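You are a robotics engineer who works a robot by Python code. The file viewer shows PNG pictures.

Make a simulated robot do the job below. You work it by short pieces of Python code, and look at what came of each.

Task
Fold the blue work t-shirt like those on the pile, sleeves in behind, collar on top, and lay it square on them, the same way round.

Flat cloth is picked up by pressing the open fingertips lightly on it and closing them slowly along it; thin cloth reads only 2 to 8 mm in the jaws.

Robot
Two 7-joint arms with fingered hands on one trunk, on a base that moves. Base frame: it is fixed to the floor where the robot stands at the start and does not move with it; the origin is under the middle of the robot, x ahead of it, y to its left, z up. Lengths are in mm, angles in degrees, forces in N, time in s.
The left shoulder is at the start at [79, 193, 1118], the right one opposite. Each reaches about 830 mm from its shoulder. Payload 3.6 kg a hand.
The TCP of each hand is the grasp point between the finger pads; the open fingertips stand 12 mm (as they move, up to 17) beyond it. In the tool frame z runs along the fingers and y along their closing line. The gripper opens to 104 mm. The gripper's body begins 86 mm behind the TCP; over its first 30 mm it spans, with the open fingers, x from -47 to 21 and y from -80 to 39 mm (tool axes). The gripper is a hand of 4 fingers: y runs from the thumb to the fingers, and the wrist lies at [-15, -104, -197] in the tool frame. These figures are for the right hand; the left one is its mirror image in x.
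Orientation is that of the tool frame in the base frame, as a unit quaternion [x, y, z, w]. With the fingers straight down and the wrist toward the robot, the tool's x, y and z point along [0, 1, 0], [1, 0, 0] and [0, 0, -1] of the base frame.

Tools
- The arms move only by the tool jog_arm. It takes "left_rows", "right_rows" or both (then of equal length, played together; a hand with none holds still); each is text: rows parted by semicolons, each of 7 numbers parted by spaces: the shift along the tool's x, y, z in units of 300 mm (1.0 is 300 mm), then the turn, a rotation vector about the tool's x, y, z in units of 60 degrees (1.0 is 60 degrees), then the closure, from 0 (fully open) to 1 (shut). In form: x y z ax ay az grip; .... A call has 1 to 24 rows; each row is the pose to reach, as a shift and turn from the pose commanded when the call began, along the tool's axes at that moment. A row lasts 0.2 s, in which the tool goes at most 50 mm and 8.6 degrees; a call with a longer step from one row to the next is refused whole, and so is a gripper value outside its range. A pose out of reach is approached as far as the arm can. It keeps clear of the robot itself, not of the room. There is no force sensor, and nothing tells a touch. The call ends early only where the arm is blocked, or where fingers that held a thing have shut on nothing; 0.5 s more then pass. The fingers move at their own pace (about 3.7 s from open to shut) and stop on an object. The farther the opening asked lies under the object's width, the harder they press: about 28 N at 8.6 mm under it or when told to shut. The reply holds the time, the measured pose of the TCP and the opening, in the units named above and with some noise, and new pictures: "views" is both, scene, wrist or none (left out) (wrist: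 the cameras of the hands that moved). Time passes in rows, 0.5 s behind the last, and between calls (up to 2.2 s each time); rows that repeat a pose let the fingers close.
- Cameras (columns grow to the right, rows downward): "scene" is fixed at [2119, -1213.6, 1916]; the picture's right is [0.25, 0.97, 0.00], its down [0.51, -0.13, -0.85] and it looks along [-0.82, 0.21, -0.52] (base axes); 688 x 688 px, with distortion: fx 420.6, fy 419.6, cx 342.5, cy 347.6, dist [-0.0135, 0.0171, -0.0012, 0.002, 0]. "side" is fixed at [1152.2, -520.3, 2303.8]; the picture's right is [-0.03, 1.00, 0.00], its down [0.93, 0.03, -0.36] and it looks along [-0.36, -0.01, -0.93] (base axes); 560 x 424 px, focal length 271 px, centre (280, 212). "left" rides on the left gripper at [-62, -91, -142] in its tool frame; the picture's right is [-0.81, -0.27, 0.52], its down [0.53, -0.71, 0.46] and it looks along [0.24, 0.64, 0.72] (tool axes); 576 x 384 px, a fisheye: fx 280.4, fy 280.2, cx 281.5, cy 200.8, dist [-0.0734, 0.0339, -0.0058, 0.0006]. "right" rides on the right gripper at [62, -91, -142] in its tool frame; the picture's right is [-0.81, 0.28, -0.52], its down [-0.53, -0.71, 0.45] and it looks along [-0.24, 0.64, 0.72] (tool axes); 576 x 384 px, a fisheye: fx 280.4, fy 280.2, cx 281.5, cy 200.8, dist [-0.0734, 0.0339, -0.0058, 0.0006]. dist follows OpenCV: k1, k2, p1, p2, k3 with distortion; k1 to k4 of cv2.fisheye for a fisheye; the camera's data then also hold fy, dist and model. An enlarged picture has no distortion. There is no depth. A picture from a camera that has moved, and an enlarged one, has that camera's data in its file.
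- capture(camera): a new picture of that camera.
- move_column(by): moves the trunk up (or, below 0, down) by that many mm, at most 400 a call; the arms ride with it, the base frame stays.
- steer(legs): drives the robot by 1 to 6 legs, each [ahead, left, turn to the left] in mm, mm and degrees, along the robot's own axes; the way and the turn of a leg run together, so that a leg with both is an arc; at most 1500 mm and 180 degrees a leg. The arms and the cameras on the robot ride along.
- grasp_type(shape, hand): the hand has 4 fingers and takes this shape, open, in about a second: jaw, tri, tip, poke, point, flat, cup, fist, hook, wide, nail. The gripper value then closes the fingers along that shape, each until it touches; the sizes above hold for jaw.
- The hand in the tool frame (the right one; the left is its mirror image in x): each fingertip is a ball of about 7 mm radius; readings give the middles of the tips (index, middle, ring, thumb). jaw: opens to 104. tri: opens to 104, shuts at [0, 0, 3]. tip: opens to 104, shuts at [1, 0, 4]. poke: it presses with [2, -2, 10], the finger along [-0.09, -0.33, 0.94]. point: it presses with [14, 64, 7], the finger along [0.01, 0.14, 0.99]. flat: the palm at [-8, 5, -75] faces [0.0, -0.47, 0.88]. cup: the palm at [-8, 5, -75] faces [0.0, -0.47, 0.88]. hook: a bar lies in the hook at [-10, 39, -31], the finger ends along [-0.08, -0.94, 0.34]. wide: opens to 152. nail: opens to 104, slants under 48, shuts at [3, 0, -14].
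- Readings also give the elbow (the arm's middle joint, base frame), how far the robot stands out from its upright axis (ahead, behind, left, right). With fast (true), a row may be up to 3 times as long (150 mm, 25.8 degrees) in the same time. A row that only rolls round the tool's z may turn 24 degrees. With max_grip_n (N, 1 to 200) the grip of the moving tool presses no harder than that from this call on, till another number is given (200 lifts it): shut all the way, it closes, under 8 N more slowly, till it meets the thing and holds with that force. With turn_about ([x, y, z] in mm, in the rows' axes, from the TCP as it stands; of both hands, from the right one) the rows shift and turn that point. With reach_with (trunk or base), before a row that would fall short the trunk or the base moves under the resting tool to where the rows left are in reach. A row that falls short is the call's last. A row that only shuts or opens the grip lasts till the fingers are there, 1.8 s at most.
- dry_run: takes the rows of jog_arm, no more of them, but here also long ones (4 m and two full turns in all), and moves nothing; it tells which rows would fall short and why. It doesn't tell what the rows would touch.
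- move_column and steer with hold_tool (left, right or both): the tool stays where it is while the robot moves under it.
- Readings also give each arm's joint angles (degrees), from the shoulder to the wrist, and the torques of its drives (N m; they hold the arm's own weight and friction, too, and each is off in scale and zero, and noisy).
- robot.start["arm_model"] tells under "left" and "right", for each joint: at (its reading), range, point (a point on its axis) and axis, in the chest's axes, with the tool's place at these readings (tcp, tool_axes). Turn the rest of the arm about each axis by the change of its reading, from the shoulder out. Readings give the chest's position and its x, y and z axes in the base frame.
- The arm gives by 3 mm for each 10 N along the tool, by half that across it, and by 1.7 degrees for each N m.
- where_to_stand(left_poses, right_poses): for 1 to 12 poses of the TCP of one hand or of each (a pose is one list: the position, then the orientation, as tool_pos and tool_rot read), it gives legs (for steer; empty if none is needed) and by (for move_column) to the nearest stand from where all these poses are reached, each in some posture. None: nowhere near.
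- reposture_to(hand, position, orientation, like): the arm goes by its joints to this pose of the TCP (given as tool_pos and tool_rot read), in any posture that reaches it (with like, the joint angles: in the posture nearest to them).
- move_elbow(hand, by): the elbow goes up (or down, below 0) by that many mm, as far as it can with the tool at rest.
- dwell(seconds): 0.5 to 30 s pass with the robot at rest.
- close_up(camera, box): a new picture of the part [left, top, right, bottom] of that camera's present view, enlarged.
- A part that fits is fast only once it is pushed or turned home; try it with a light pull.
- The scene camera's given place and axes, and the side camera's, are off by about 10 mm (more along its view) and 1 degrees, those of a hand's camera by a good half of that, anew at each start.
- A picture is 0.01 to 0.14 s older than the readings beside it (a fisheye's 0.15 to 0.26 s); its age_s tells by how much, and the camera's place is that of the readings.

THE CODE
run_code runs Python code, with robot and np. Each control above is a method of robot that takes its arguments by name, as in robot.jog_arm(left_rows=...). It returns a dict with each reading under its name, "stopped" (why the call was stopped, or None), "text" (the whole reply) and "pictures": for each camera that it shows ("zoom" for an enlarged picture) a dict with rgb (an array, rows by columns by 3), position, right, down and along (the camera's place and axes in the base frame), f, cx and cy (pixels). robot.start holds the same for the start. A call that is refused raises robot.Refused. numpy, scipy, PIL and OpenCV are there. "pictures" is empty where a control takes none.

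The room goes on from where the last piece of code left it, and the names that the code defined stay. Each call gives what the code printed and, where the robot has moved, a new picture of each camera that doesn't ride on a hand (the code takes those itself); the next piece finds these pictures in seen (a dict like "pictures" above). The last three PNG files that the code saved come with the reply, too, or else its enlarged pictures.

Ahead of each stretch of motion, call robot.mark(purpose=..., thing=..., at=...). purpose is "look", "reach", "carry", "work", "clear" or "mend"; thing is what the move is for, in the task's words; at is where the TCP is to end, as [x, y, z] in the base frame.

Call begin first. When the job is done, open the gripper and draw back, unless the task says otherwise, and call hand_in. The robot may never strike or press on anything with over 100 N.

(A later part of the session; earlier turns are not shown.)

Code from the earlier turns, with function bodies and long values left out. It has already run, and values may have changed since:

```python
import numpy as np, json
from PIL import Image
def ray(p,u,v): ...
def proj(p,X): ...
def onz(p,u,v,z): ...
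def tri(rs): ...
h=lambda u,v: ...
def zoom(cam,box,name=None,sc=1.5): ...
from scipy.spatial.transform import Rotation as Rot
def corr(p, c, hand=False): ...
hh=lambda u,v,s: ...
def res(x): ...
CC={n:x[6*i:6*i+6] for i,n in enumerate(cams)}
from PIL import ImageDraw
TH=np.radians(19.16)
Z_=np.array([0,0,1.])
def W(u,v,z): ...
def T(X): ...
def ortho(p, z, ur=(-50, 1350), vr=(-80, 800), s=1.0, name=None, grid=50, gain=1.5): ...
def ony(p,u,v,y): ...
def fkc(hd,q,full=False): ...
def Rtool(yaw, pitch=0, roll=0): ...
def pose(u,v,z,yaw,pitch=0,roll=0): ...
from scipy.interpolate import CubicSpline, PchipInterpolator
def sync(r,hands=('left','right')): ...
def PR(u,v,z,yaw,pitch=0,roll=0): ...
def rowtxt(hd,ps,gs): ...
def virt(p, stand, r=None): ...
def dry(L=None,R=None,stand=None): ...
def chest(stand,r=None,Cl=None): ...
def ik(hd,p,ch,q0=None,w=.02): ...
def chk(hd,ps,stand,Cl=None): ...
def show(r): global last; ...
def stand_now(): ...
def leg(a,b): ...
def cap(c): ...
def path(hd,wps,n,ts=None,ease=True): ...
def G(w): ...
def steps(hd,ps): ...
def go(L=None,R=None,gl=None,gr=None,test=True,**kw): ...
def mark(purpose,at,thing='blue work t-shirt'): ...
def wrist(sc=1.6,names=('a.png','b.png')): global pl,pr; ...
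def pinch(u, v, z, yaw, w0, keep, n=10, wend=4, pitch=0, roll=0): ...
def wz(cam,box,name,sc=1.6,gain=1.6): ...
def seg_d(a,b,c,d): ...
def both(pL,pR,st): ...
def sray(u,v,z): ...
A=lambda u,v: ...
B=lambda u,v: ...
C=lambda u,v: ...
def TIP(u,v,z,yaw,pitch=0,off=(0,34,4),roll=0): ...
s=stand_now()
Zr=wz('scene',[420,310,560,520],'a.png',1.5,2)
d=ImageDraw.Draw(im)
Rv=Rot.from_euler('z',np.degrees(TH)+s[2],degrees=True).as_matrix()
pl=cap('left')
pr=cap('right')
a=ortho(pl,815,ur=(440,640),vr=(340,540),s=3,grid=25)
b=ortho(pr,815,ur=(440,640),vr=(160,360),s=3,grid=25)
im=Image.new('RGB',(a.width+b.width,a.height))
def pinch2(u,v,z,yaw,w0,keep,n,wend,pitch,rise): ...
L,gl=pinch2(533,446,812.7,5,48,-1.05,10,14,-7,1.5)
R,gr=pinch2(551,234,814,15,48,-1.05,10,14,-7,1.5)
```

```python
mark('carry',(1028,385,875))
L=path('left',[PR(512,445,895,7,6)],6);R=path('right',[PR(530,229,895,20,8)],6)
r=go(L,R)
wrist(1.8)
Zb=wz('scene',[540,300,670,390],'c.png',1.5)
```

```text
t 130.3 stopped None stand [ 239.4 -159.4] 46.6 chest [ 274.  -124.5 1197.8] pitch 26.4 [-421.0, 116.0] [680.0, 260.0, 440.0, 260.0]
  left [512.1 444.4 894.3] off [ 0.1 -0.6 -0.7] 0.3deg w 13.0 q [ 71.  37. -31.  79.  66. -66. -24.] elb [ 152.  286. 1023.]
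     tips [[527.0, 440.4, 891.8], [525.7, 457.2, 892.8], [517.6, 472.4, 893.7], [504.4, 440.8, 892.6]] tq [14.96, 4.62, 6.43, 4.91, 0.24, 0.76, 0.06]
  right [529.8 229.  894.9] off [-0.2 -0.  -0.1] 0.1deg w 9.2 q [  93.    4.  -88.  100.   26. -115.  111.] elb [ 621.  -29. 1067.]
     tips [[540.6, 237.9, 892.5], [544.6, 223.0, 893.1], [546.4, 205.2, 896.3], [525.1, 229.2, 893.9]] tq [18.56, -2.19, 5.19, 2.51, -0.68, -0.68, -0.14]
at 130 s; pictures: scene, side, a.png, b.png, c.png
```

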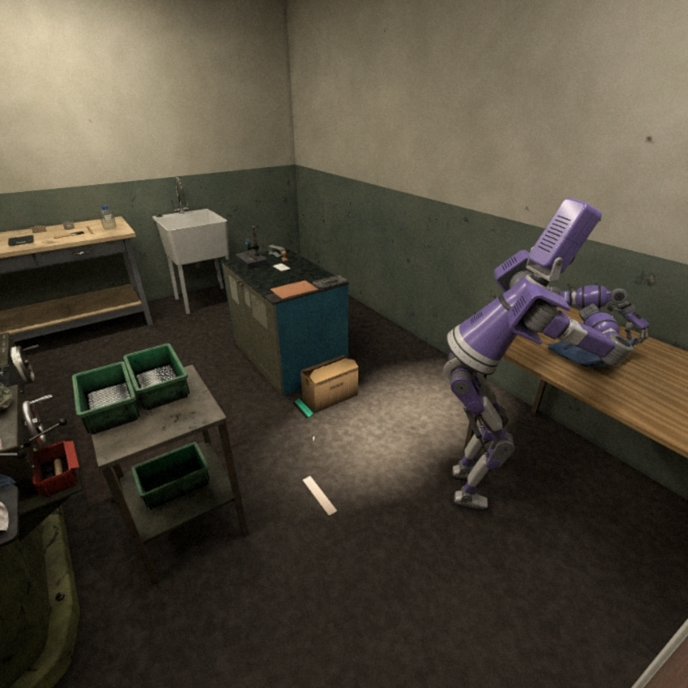

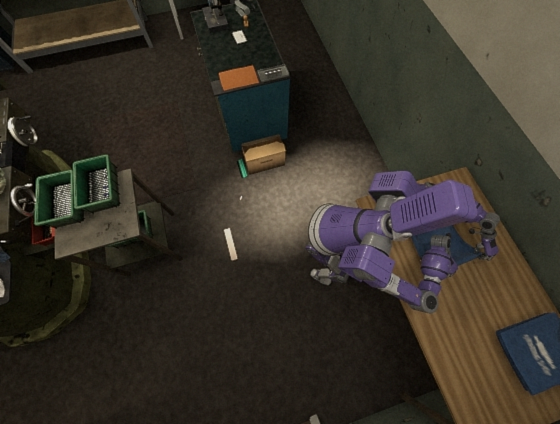

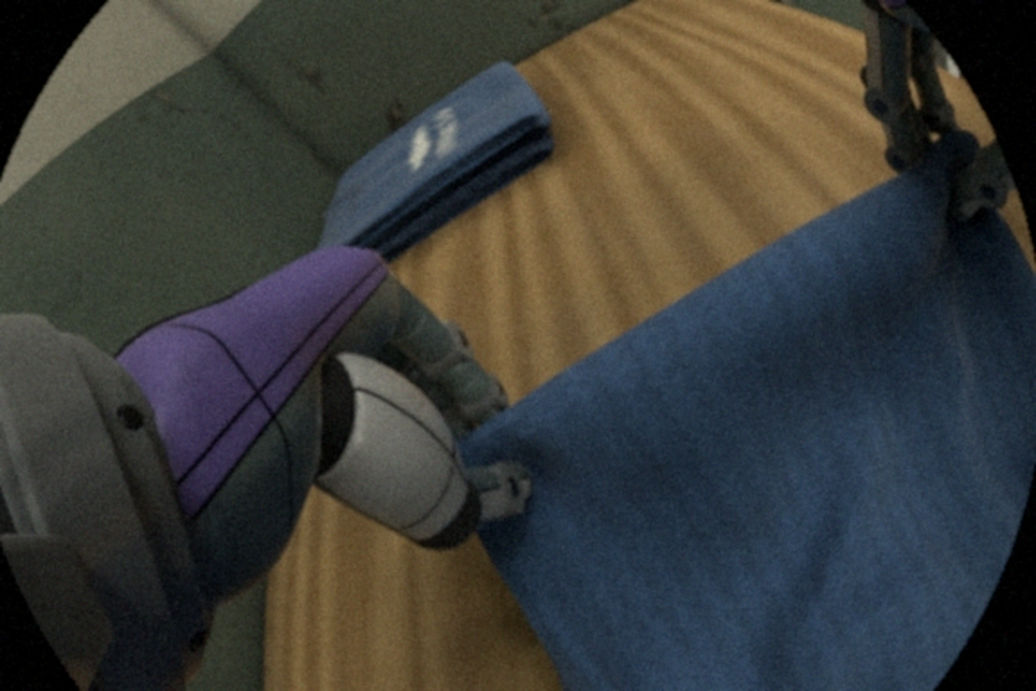

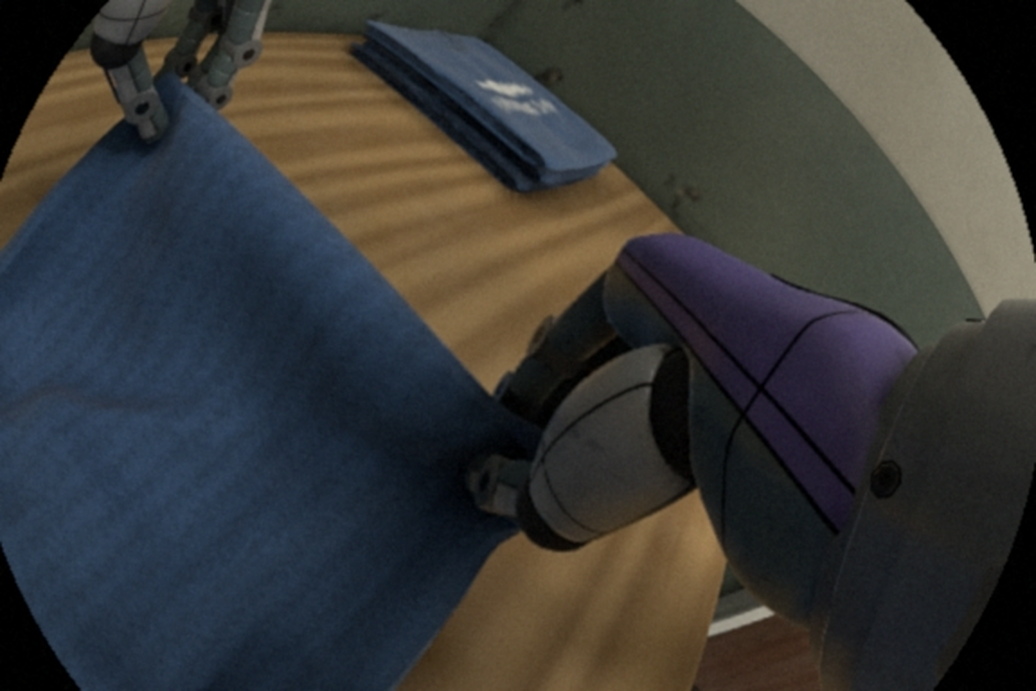

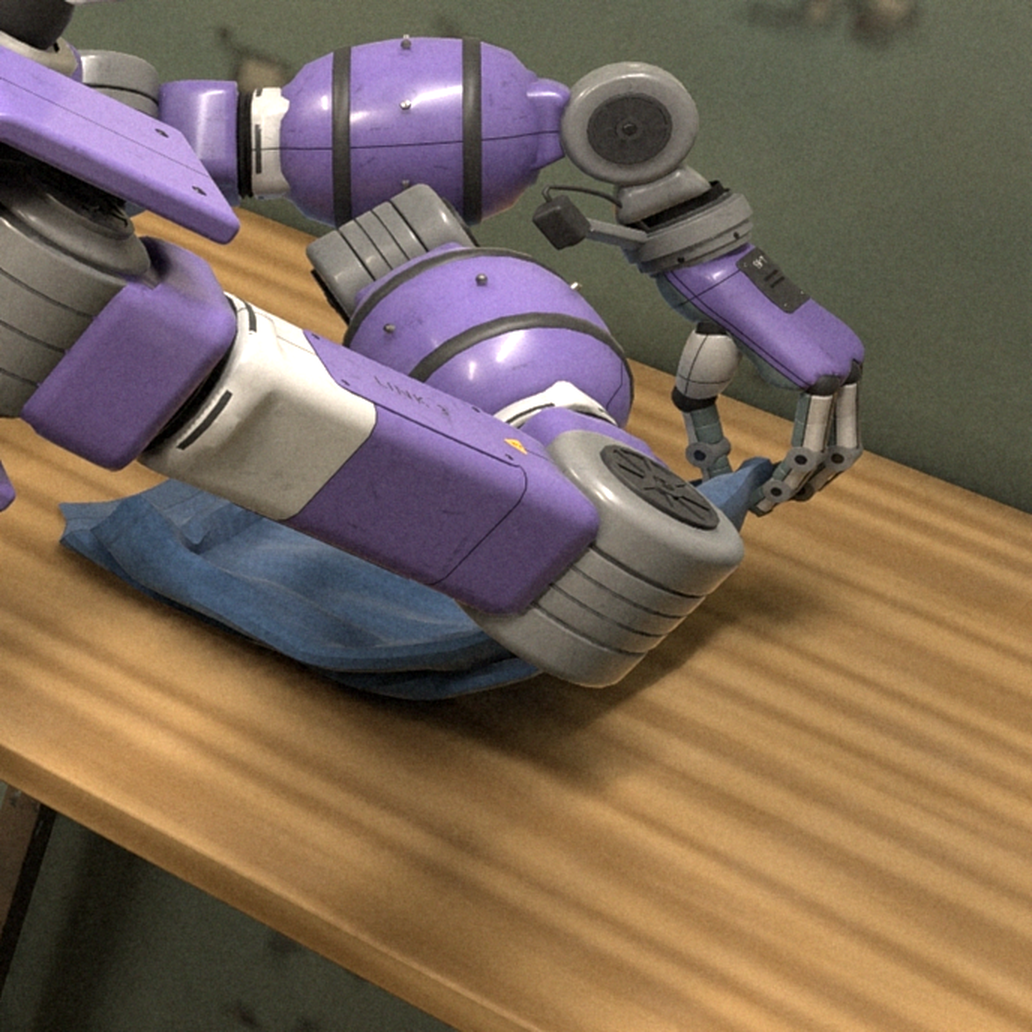

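```python
HD=108.5
def pair(u,v,z,psi,pitch,dl=0,dr=0,dz=0):
    n=np.array([-np.sin(np.radians(psi)),np.cos(np.radians(psi))])*HD
    return PR(u+n[0],v+n[1],z+dz,psi+dl,pitch),PR(u-n[0],v-n[1],z-dz,psi+dr,pitch)
def ppath(p0,wps,n,ts,ease=True):
    f=PchipInterpolator(np.r_[0,ts],np.array([p0]+wps,float));s=np.arange(1,n+1)/n
    if ease:s=.35*s+.65*(s*s*(3-2*s))
    ps=[pair(*f(t)) for t in s];return [p[0] for p in ps],[p[1] for p in ps]
PP=(521,337,895,4.8,7,2,15)
wps=[(555,322,1000,13,24,0,22),(595,290,1125,29,37,-3,16),(632,258,1225,55,44,-8,0)]
L,R=ppath(PP,wps,24,[.3,.63,1])
print(steps('left',L),steps('right',R))
for i in(3,7,14,23):print(both(L[i],R[i],stand_now()))
r=go(L,R);PP=wps[-1]
wrist(1.8)
Zb=wz('scene',[540,230,688,410],'c.png',1.5)
```

```text
(np.float64(23.24992121392489), np.float64(3.1796213183186075)) (np.float64(25.151279969082342), np.float64(3.278069706007375))
l e0 [64, 29, -12, 86, 58, -72, -27] el[168, 260, 988] | r e0 [54, -9, -49, 108, -34, -110, 52] el[483, -79, 928] gap 217
l e0 [62, 31, -11, 97, 57, -67, -17] el[155, 260, 987] | r e0 [56, -5, -46, 119, -33, -106, 41] el[510, -87, 930] gap 217
l e0 [67, 29, -12, 120, 34, -74, 15] el[180, 267, 999] | r e0 [69, 6, -32, 132, -12, -101, 28] el[599, -89, 977] gap 217
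l e0 [82, 13, -23, 130, 1, -102, 27] el[285, 255, 1036] | r e0 [81, 17, -19, 124, 13, -90, 24] el[664, -107, 1036] gap 217
t 135.4 stopped None stand [ 239.4 -159.4] 46.6 chest [ 274.2 -124.6 1197.5] pitch 26.4 [-421.0, 116.0] [610.0, 260.0, 370.0, 480.0]
  left [ 543.3  320.  1224.7] off [ 0.2 -0.2 -0.3] 0.3deg w 11.0 q [  87.   23.  -31.  130.    7. -101.   39.] elb [ 252.  288. 1066.]
     tips [[555.5, 324.5, 1230.3], [543.5, 336.3, 1231.3], [526.7, 343.6, 1228.4], [540.7, 315.3, 1219.0]] tq [13.03, 0.92, 4.83, 1.13, -0.98, 0.7, 0.03]
  right [ 720.9  195.7 1225.1] off [-0.  -0.   0.1] 0.3deg w 9.0 q [126.  51. -79. 124.  29. -70.  74.] elb [ 738. -239. 1230.]
     tips [[724.6, 209.2, 1232.1], [736.2, 199.6, 1230.6], [746.8, 183.9, 1230.7], [716.4, 196.0, 1222.0]] tq [17.42, -0.05, 6.0, -1.02, -1.51, 0.23, -0.13]
at 136 s; pictures: scene, side, a.png, b.png, c.png
```

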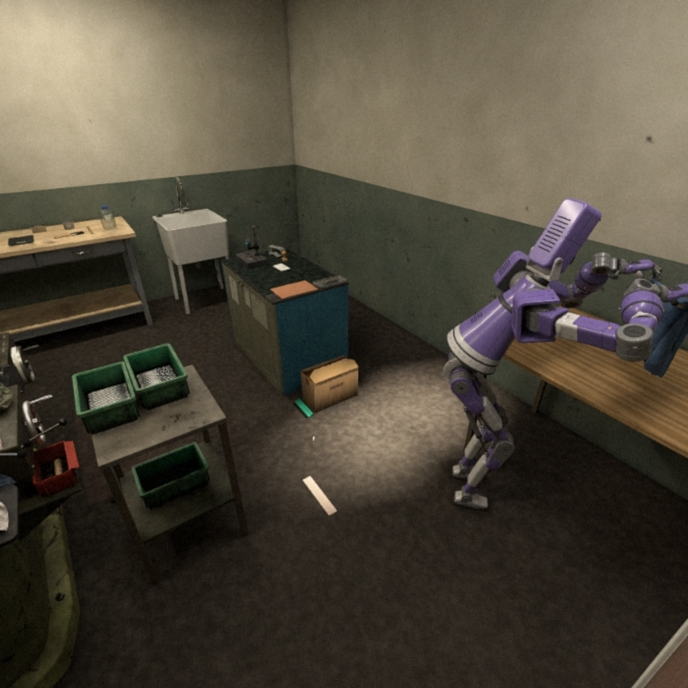

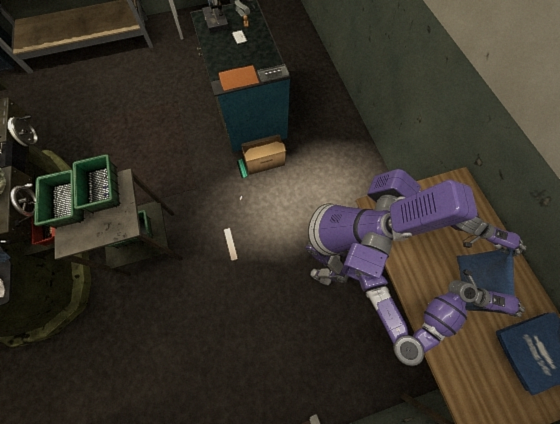

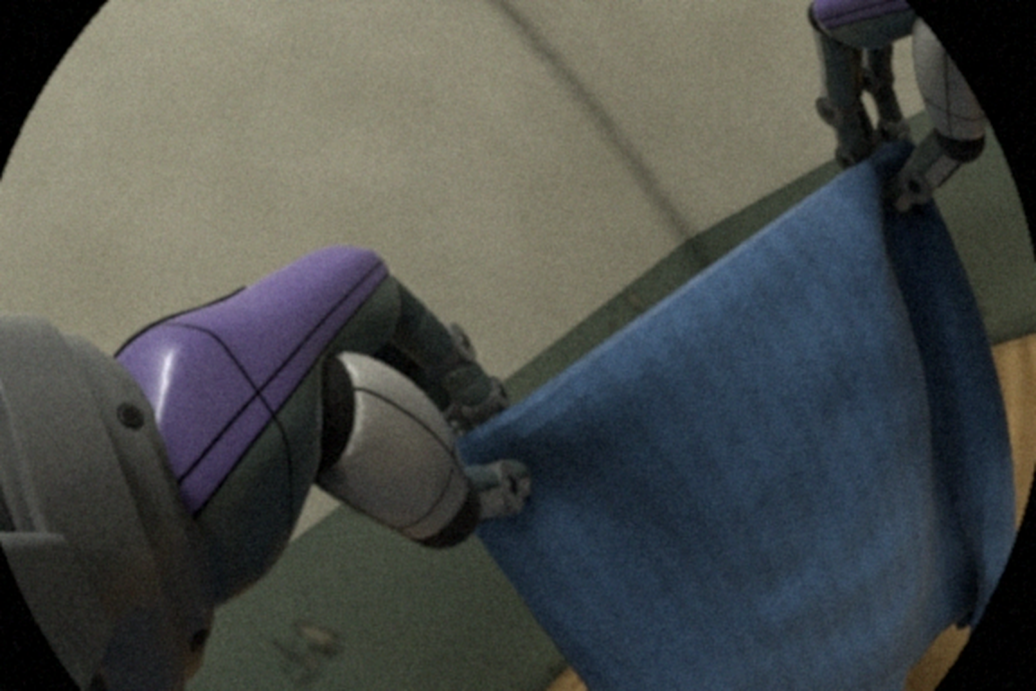

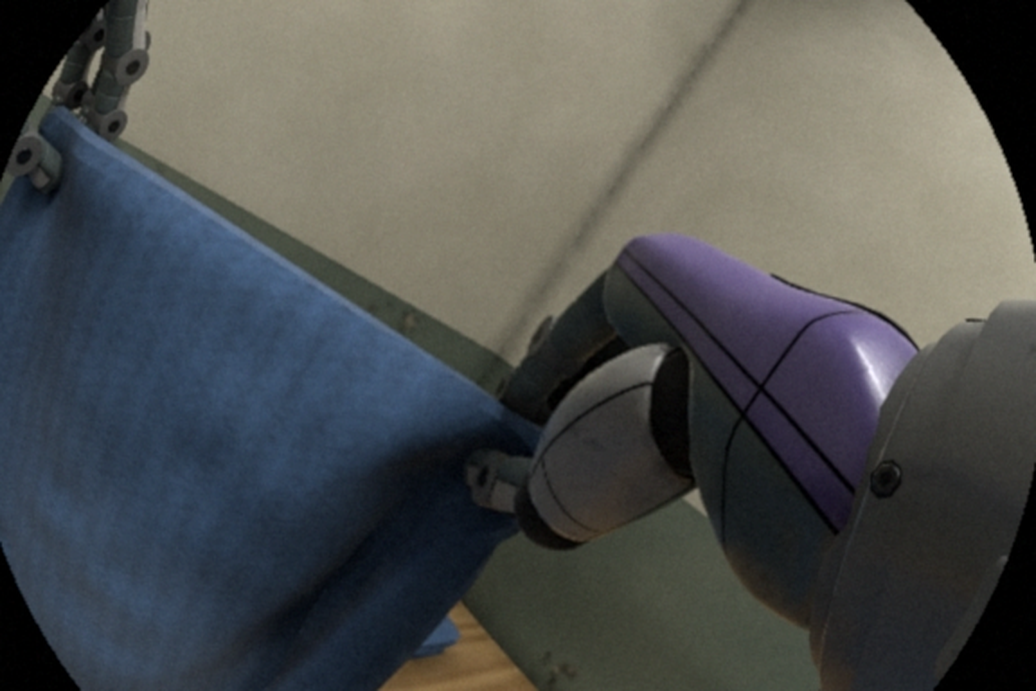

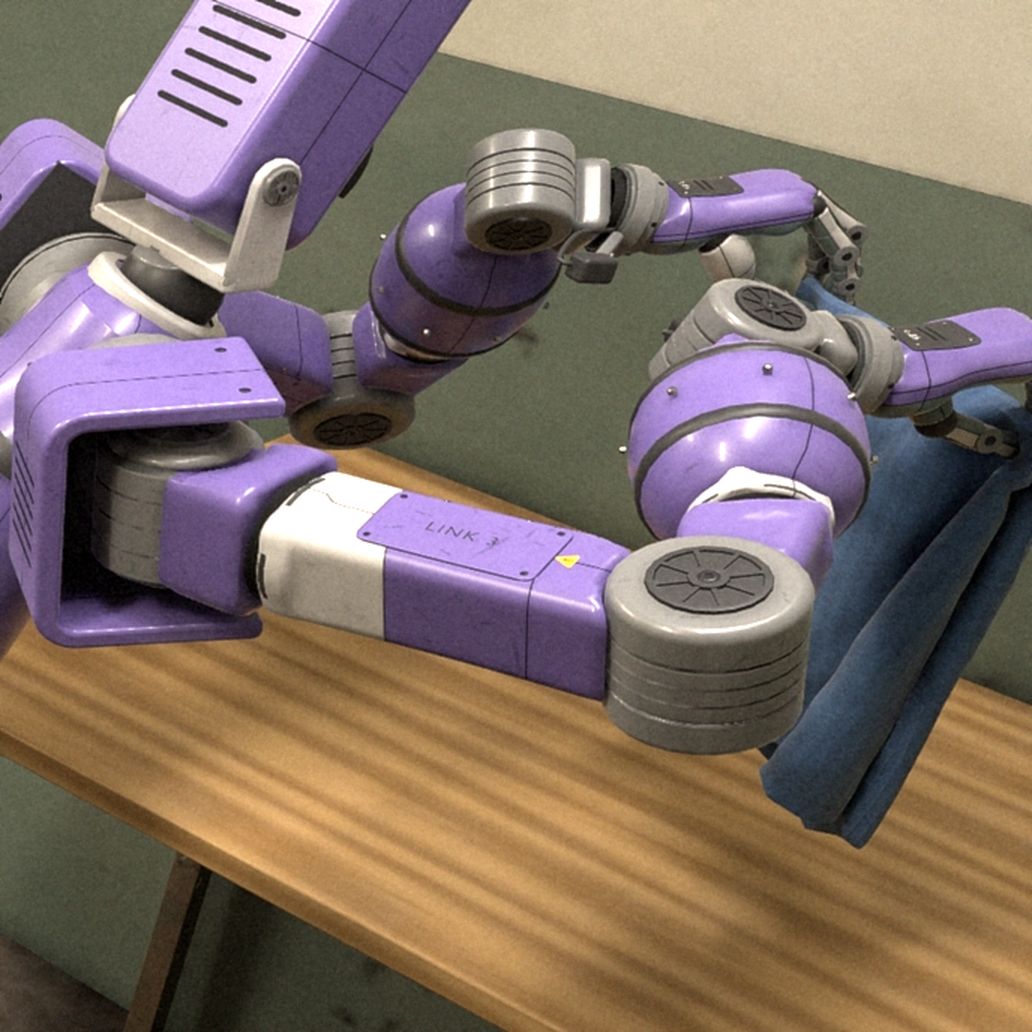

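```python
Zq=wz('side',[440,225,530,320],'a.png',2,1.8)
Zb=wz('scene',[615,280,688,385],'b.png',1.5,1.9)
_=wz('left',[330,150,576,384],'c.png',1.6)
```

```text
at 136 s; pictures: a.png, b.png, c.png
```

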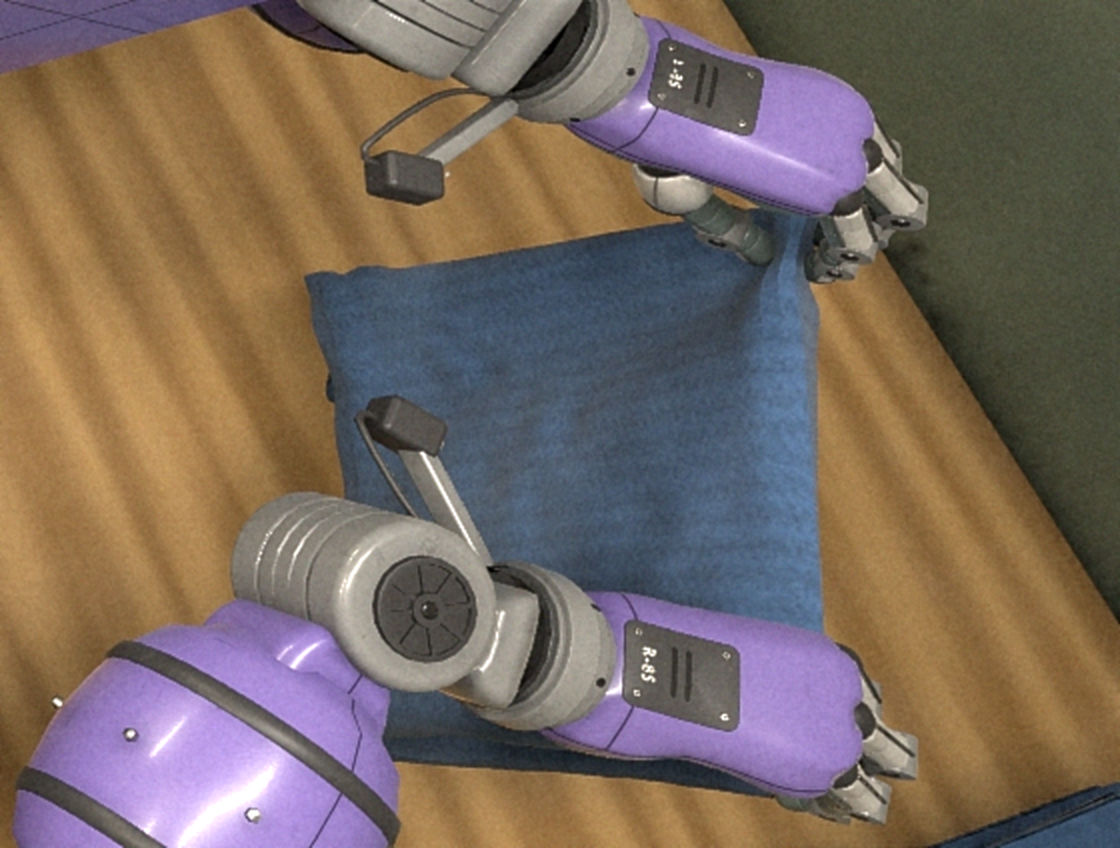

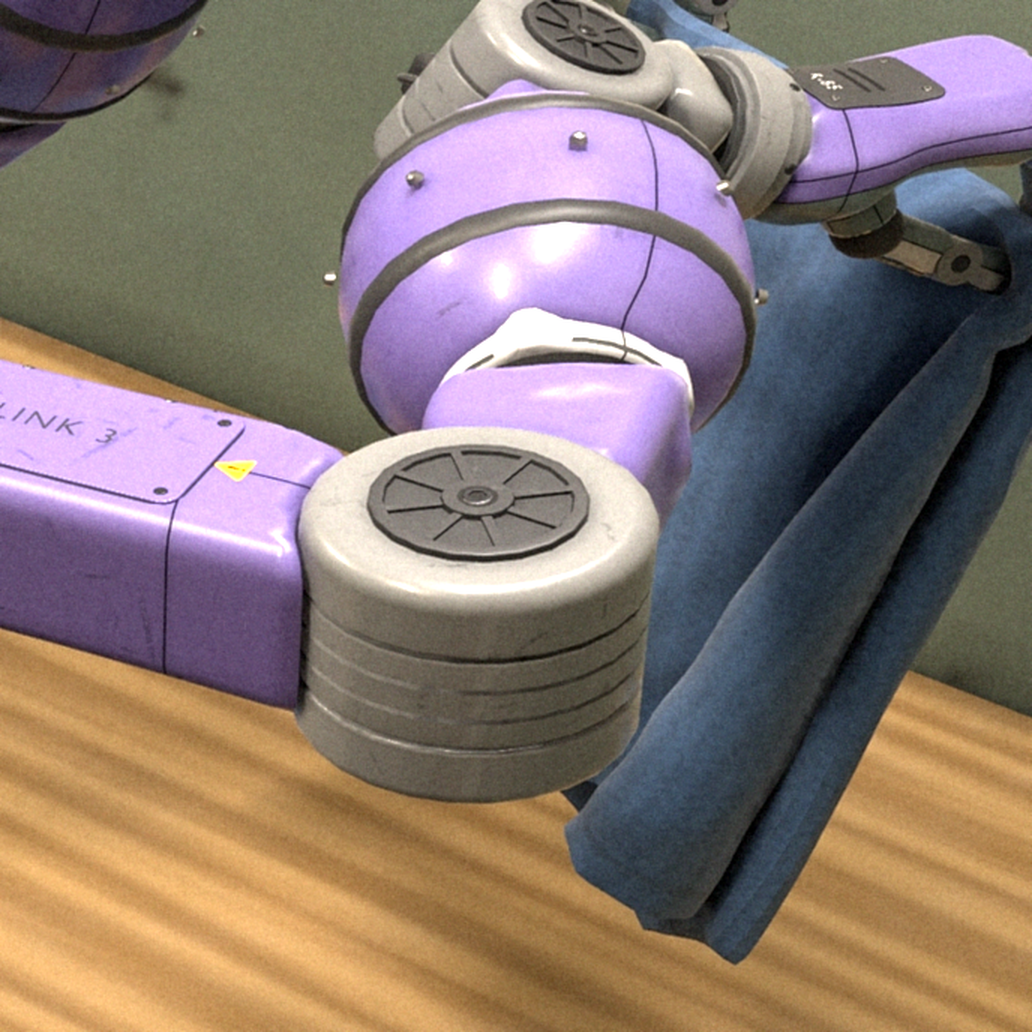

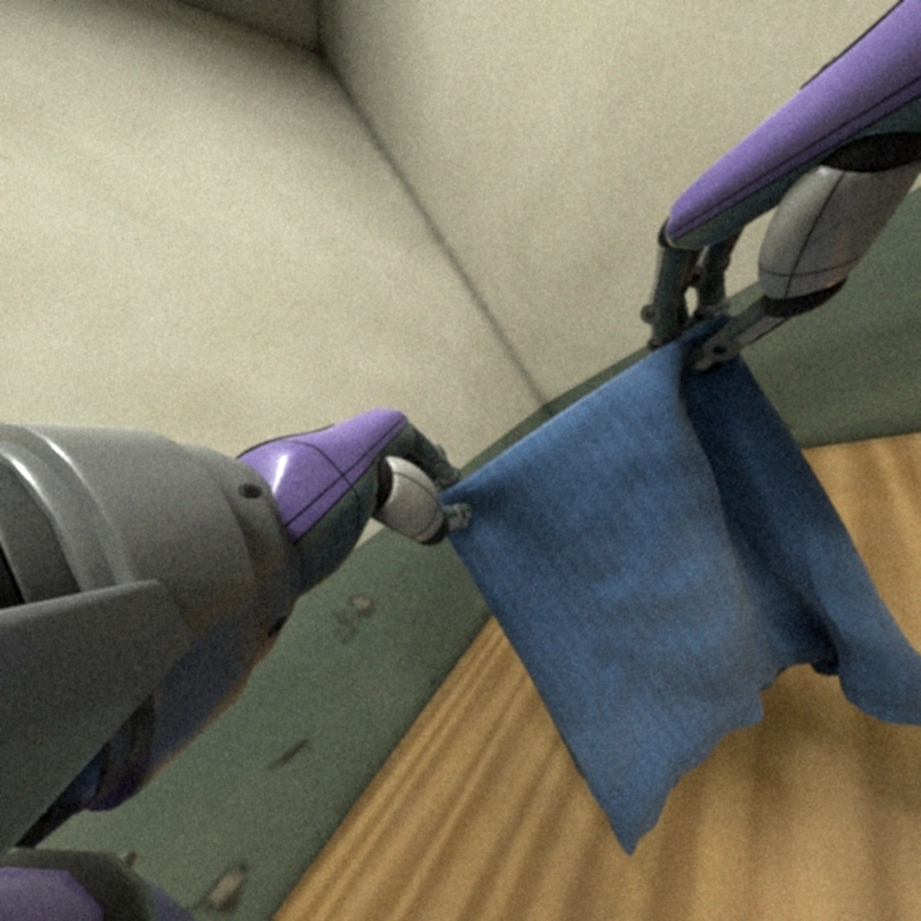

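```python
ZL=corr(robot.close_up(camera='left',box=[330,150,576,384])['pictures']['zoom'],CC['left'])
X,e=tri([ray(Zq,*hh(307,276,2)),ray(ZL,*hh(630,853,1.6))]);print('left low corner',T(X),e)
X,e=tri([ray(Zb,*hh(738,963,1.5)),ray(ZL,*hh(825,672,1.6))]);print('right low corner?',T(X),e)
o,d=ray(Zb,*hh(738,963,1.5))
for z in(880,900,920):print(T(o+d*(z-o[2])/d[2]))
ST=(800,-88,80)
s=stand_now();dh=s[2]-ST[2]
c=T(virt(PR(1028,655,1232,90),ST)[0]);tgt=(c[0],c[1],1232,90+dh,52,-12,2)
L,R=ppath(PP,[tgt],12,[1]);print(tgt,steps('left',L),steps('right',R));print(both(L[-1],R[-1],s))
r=go(L,R);PP=tgt
Rv=Rot.from_euler('z',ST[2]-s[2],degrees=True).as_matrix()
for hd in('left','right'):
    print(hd,'elbow at the pile stand',T(W(ST[0],ST[1],0)+Rv@(np.array(r[hd+'_elbow'])-W(s[0],s[1],0))))
```

```text
left low corner [490.  303.  942.3] [0.1, 0.1]
right low corner? [722.4 230.  891.3] [8.2, 8.2]
[721.3 262.4 880. ]
[730.1 226.  900. ]
[739.  189.5 920. ]
(np.float64(838.4487066144774), np.float64(335.78332329392646), 1232, np.float64(56.64), 52, -12, 2) (np.float64(23.92873122494037), np.float64(0.9146920188543525)) (np.float64(24.485197823787335), np.float64(0.9638575822599973))
l e0 [91, -3, -26, 79, -13, -58, 30] el[369, 211, 1078] | r e0 [92, 19, -15, 71, 33, -44, -2] el[690, -102, 1094] gap 217
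t 139.2 stopped None stand [ 239.4 -159.4] 46.6 chest [ 274.4 -124.2 1196.2] pitch 26.5 [-421.0, 116.0] [810.0, 260.0, 290.0, 440.0]
  left [ 748.3  395.8 1232.4] off [0.4 0.4 0.4] 0.4deg w 11.0 q [ 99.   8. -44.  79.  -5. -61.  47.] elb [ 338.  257. 1116.]
     tips [[760.0, 399.1, 1239.5], [748.5, 411.3, 1240.7], [732.3, 419.7, 1237.1], [746.4, 391.2, 1225.3]] tq [16.79, -0.08, 5.76, 4.16, -0.89, 0.72, 0.07]
  right [ 928.8  276.4 1232.4] off [-0.3  0.3  0.4] 0.2deg w 9.0 q [123.  42. -85.  71.  34. -21.  57.] elb [ 734. -188. 1219.]
     tips [[931.0, 289.1, 1241.1], [943.3, 280.6, 1239.5], [955.0, 265.7, 1238.6], [924.5, 276.8, 1229.0]] tq [25.47, -0.72, 6.42, 0.59, -0.52, 0.63, -0.07]
left elbow at the pile stand [ 653.5  314.5 1116. ]
right elbow at the pile stand [1229.   159.9 1219. ]
at 139 s; pictures: scene, side, 244_zoom.png
```

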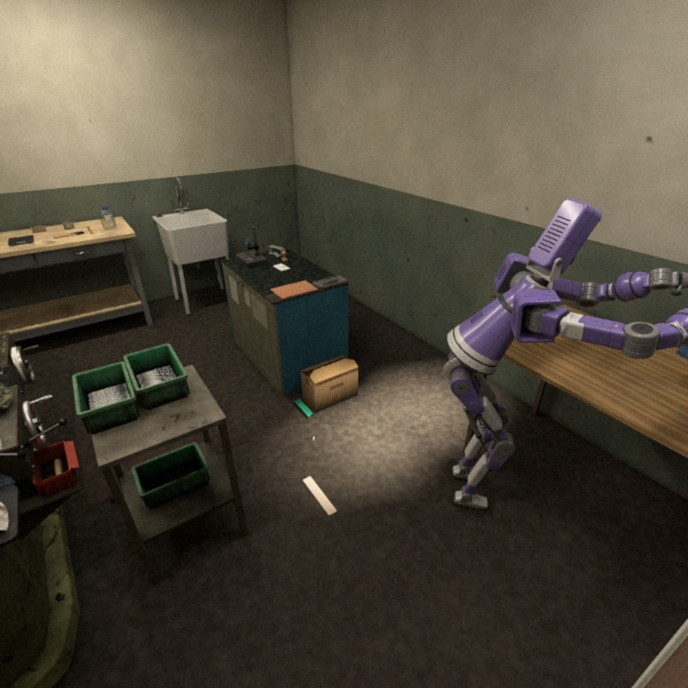

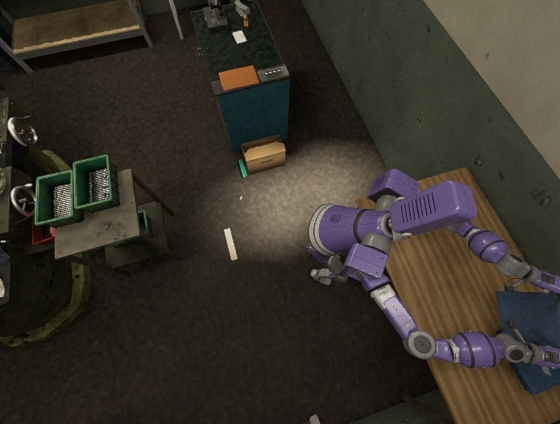

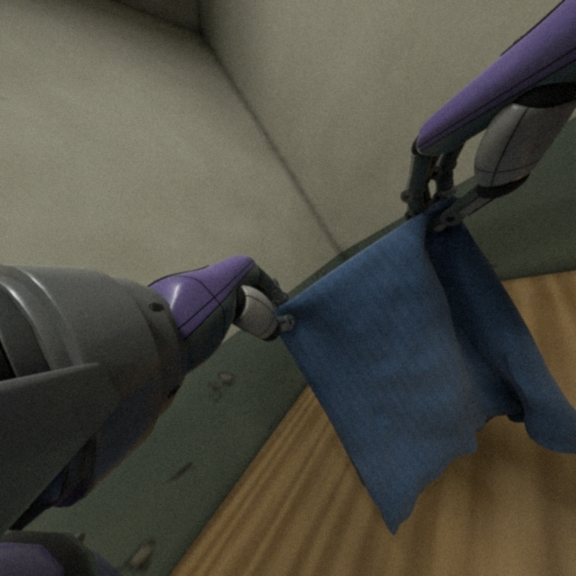

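```python
r=robot.move_elbow(hand='right',by=-140);show(r)
el=T(W(ST[0],ST[1],0)+Rv@(np.array(r['right_elbow'])-W(s[0],s[1],0)));print('right elbow at the pile stand',el)
assert el[0]<1190
lg=leg(stand_now(),ST);print(lg)
r=robot.steer(legs=[lg]);sync(r);show(r)
wrist(1.8)
```

```text
t 143.3 stopped None stand [ 239.4 -159.4] 46.6 chest [ 274.3 -124.5 1196.9] pitch 26.5 [-421.0, 116.0] [810.0, 260.0, 290.0, 340.0]
  left [ 748.3  395.7 1232. ] off [0.5 0.3 0. ] 0.2deg w 11.0 q [ 99.   8. -44.  79.  -5. -61.  47.] elb [ 338.  257. 1115.]
     tips [[760.1, 399.0, 1239.1], [748.5, 411.2, 1240.2], [732.4, 419.6, 1236.4], [746.5, 391.1, 1224.9]] tq [17.1, -0.37, 5.57, 4.04, -0.81, 0.75, 0.04]
  right [ 929.2  276.2 1231.7] off [ 0.2  0.1 -0.3] 0.2deg w 9.0 q [ 91.  12.  -3.  71.  29. -48. -12.] elb [ 670.  -75. 1085.]
     tips [[931.4, 289.0, 1240.4], [943.8, 280.4, 1238.8], [955.5, 265.5, 1237.9], [925.0, 276.6, 1228.3]] tq [26.57, 1.36, 1.0, 6.21, -0.04, 1.75, -0.07]
right elbow at the pile stand [1112.9  219.2 1085. ]
[320.00912786961726, -475.495760262471, 33.36]
t 148.3 stopped None stand [803.1 -90.9] 79.9 chest [ 810.   -39.9 1196.9] pitch 26.5 [-420.0, 116.0] [810.0, 260.0, 290.0, 340.0]
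  left [ 923.3  654.3 1232. ] off [0. 0. 0.] 0.0deg w 10.8 q [ 99.   8. -44.  79.  -5. -61.  47.] elb [ 656.  314. 1115.]
     tips [[931.3, 663.5, 1239.2], [915.0, 667.4, 1240.2], [896.9, 665.6, 1236.4], [924.1, 649.8, 1224.9]] tq [17.08, -0.27, 5.77, 4.18, -0.75, 0.73, 0.05]
  right [1140.   653.3 1232.5] off [0. 0. 0.] 0.0deg w 9.0 q [ 91.  12.  -4.  71.  29. -48. -12.] elb [1116.  218. 1085.]
     tips [[1134.9, 665.2, 1241.2], [1149.9, 663.4, 1238.7], [1166.4, 658.7, 1237.3], [1134.8, 650.7, 1229.5]] tq [26.54, 0.92, 1.36, 5.93, -0.06, 1.59, -0.07]
at 149 s; pictures: scene, side, a.png, b.png
```

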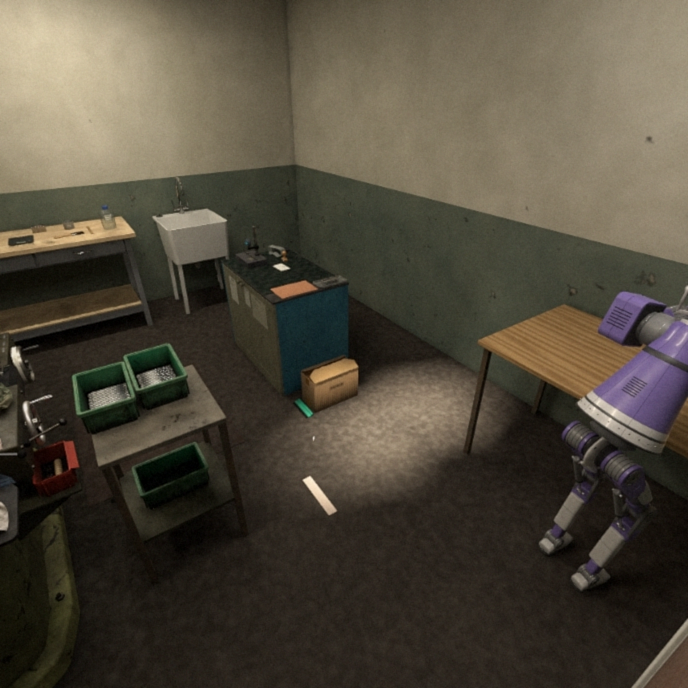

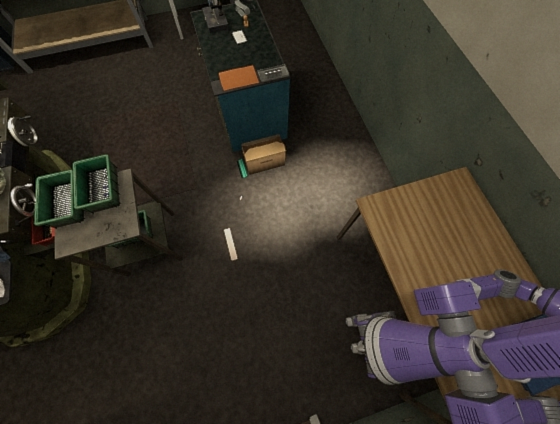

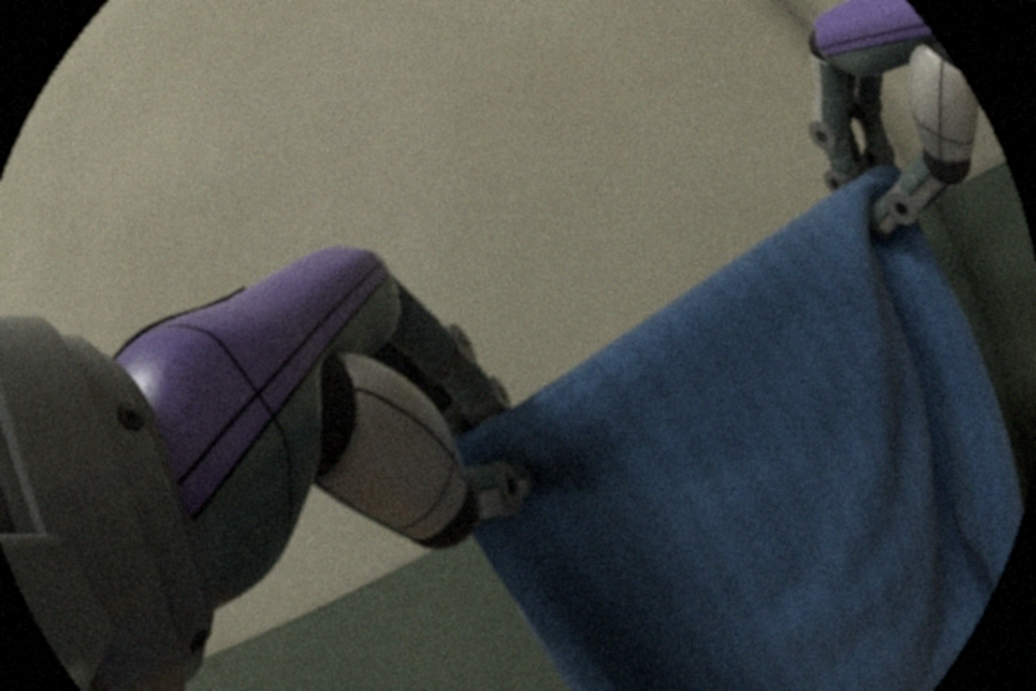

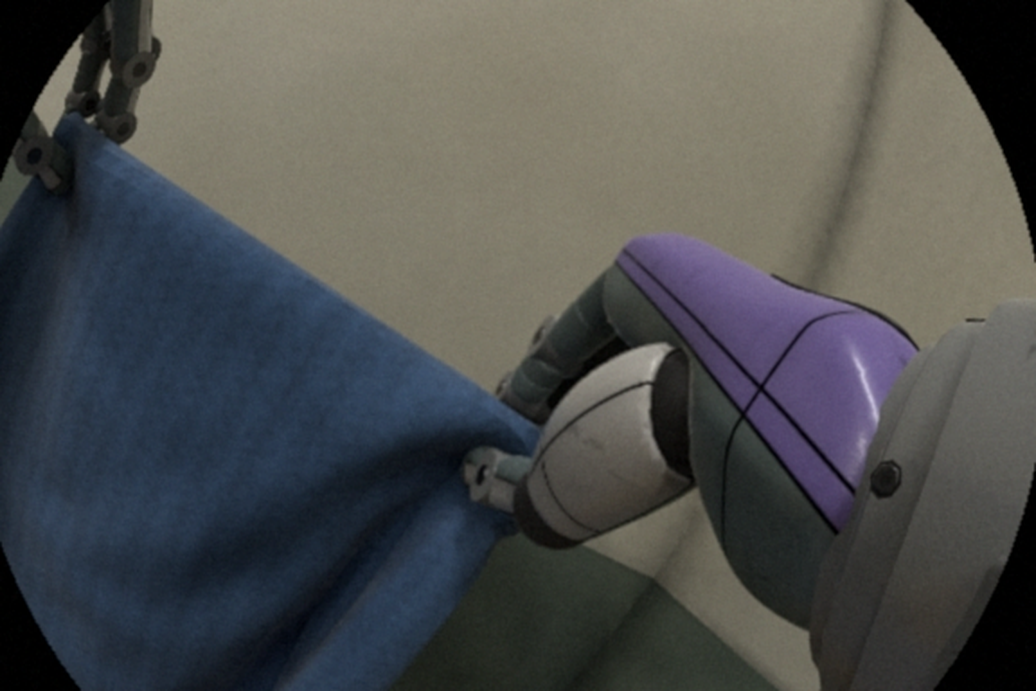

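```python
ZL=wz('left',[380,230,576,384],'a.png',1.7);ZR=wz('right',[0,230,196,384],'b.png',1.7)
def drawpile(Z,name,sc):
    im=Image.open(name);d=ImageDraw.Draw(im)
    pts=[(897,371,851),(1163,369,851),(1161,697,851),(891,697,851),(897,371,851)]
    for a,b in zip(pts,pts[1:]):
        for t in np.linspace(0,1,14):
            X=W(*(np.array(a)*(1-t)+np.array(b)*t))
            if (X-Z['position'])@Z['along']>20:
                q=(proj(Z,X)[0]+.5)*sc;d.ellipse([q[0]-2,q[1]-2,q[0]+2,q[1]+2],fill='red')
    im.save(name)
drawpile(ZL,'a.png',1.7);drawpile(ZR,'b.png',1.7)
```

```text
at 150 s; pictures: a.png, b.png
```

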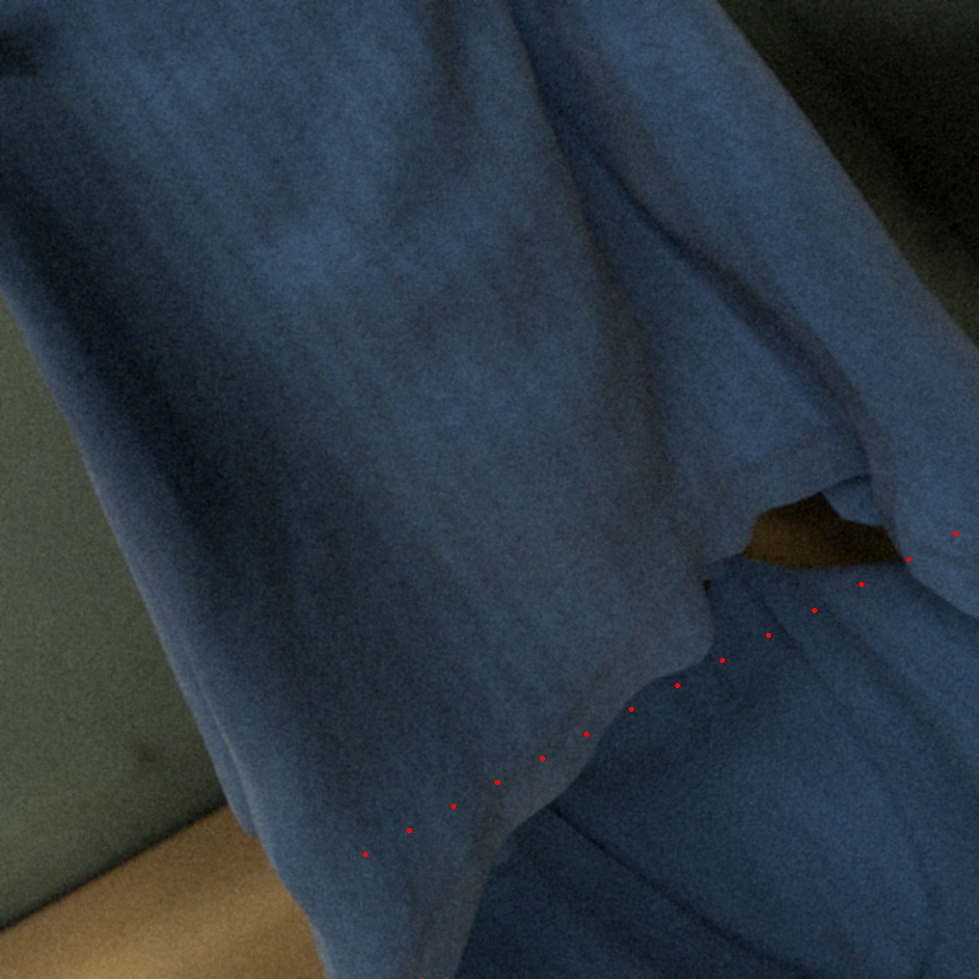

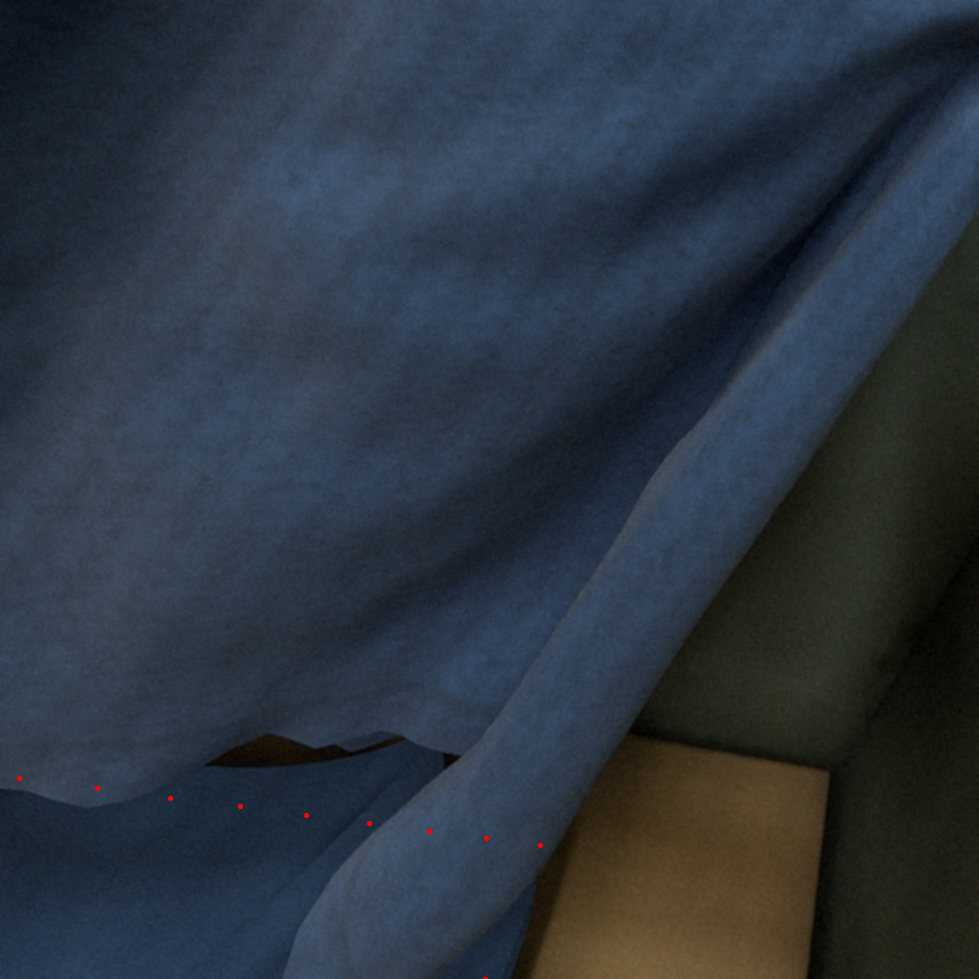

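```python
A=lambda u,v:ray(ZL,*hh(u,v,1.7));B=lambda u,v:ray(ZR,*hh(u,v,1.7))
for n_,Z,uv in[('tip',ZR,(442,752)),('neck',ZR,(270,767)),('neck',ZR,(350,757)),('edge',ZR,(533,882)),('edge',ZR,(513,975)),('neckL',ZL,(840,567)),('neckL',ZL,(735,558))]:
    print(n_,T(onz(Z,*hh(*uv,1.7),850)))
print('table corner',T(onz(ZR,*hh(829,772,1.7),799)))
for n_,rs in[('bulge',[A(705,660),B(90,805)]),('notch',[A(757,515),B(270,735)]),('notch2',[A(820,492),B(400,735)])]:
    X,e=tri(rs);print(n_,T(X),e)
ZL2=wz('left',[300,150,576,384],'a.png',1.7);ZR2=wz('right',[0,150,276,384],'b.png',1.7)
drawpile(ZL2,'a.png',1.7);drawpile(ZR2,'b.png',1.7)
```

```text
tip [1108.9  714.4  850. ]
neck [1057.   705.7  850. ]
neck [1079.2  710.2  850. ]
edge [1164.  690.  850.]
edge [1169.9  673.1  850. ]
neckL [1120.9  702.7  850. ]
neckL [1095.5  715.9  850. ]
table corner [1309.2  756.8  799. ]
bulge [1031.7  652.9  931.2] [0.4, 0.4]
notch [1062.   637.7  984.5] [1.0, 1.0]
notch2 [1089.7  650.3  964.4] [0.7, 0.7]
at 150 s; pictures: a.png, b.png
```

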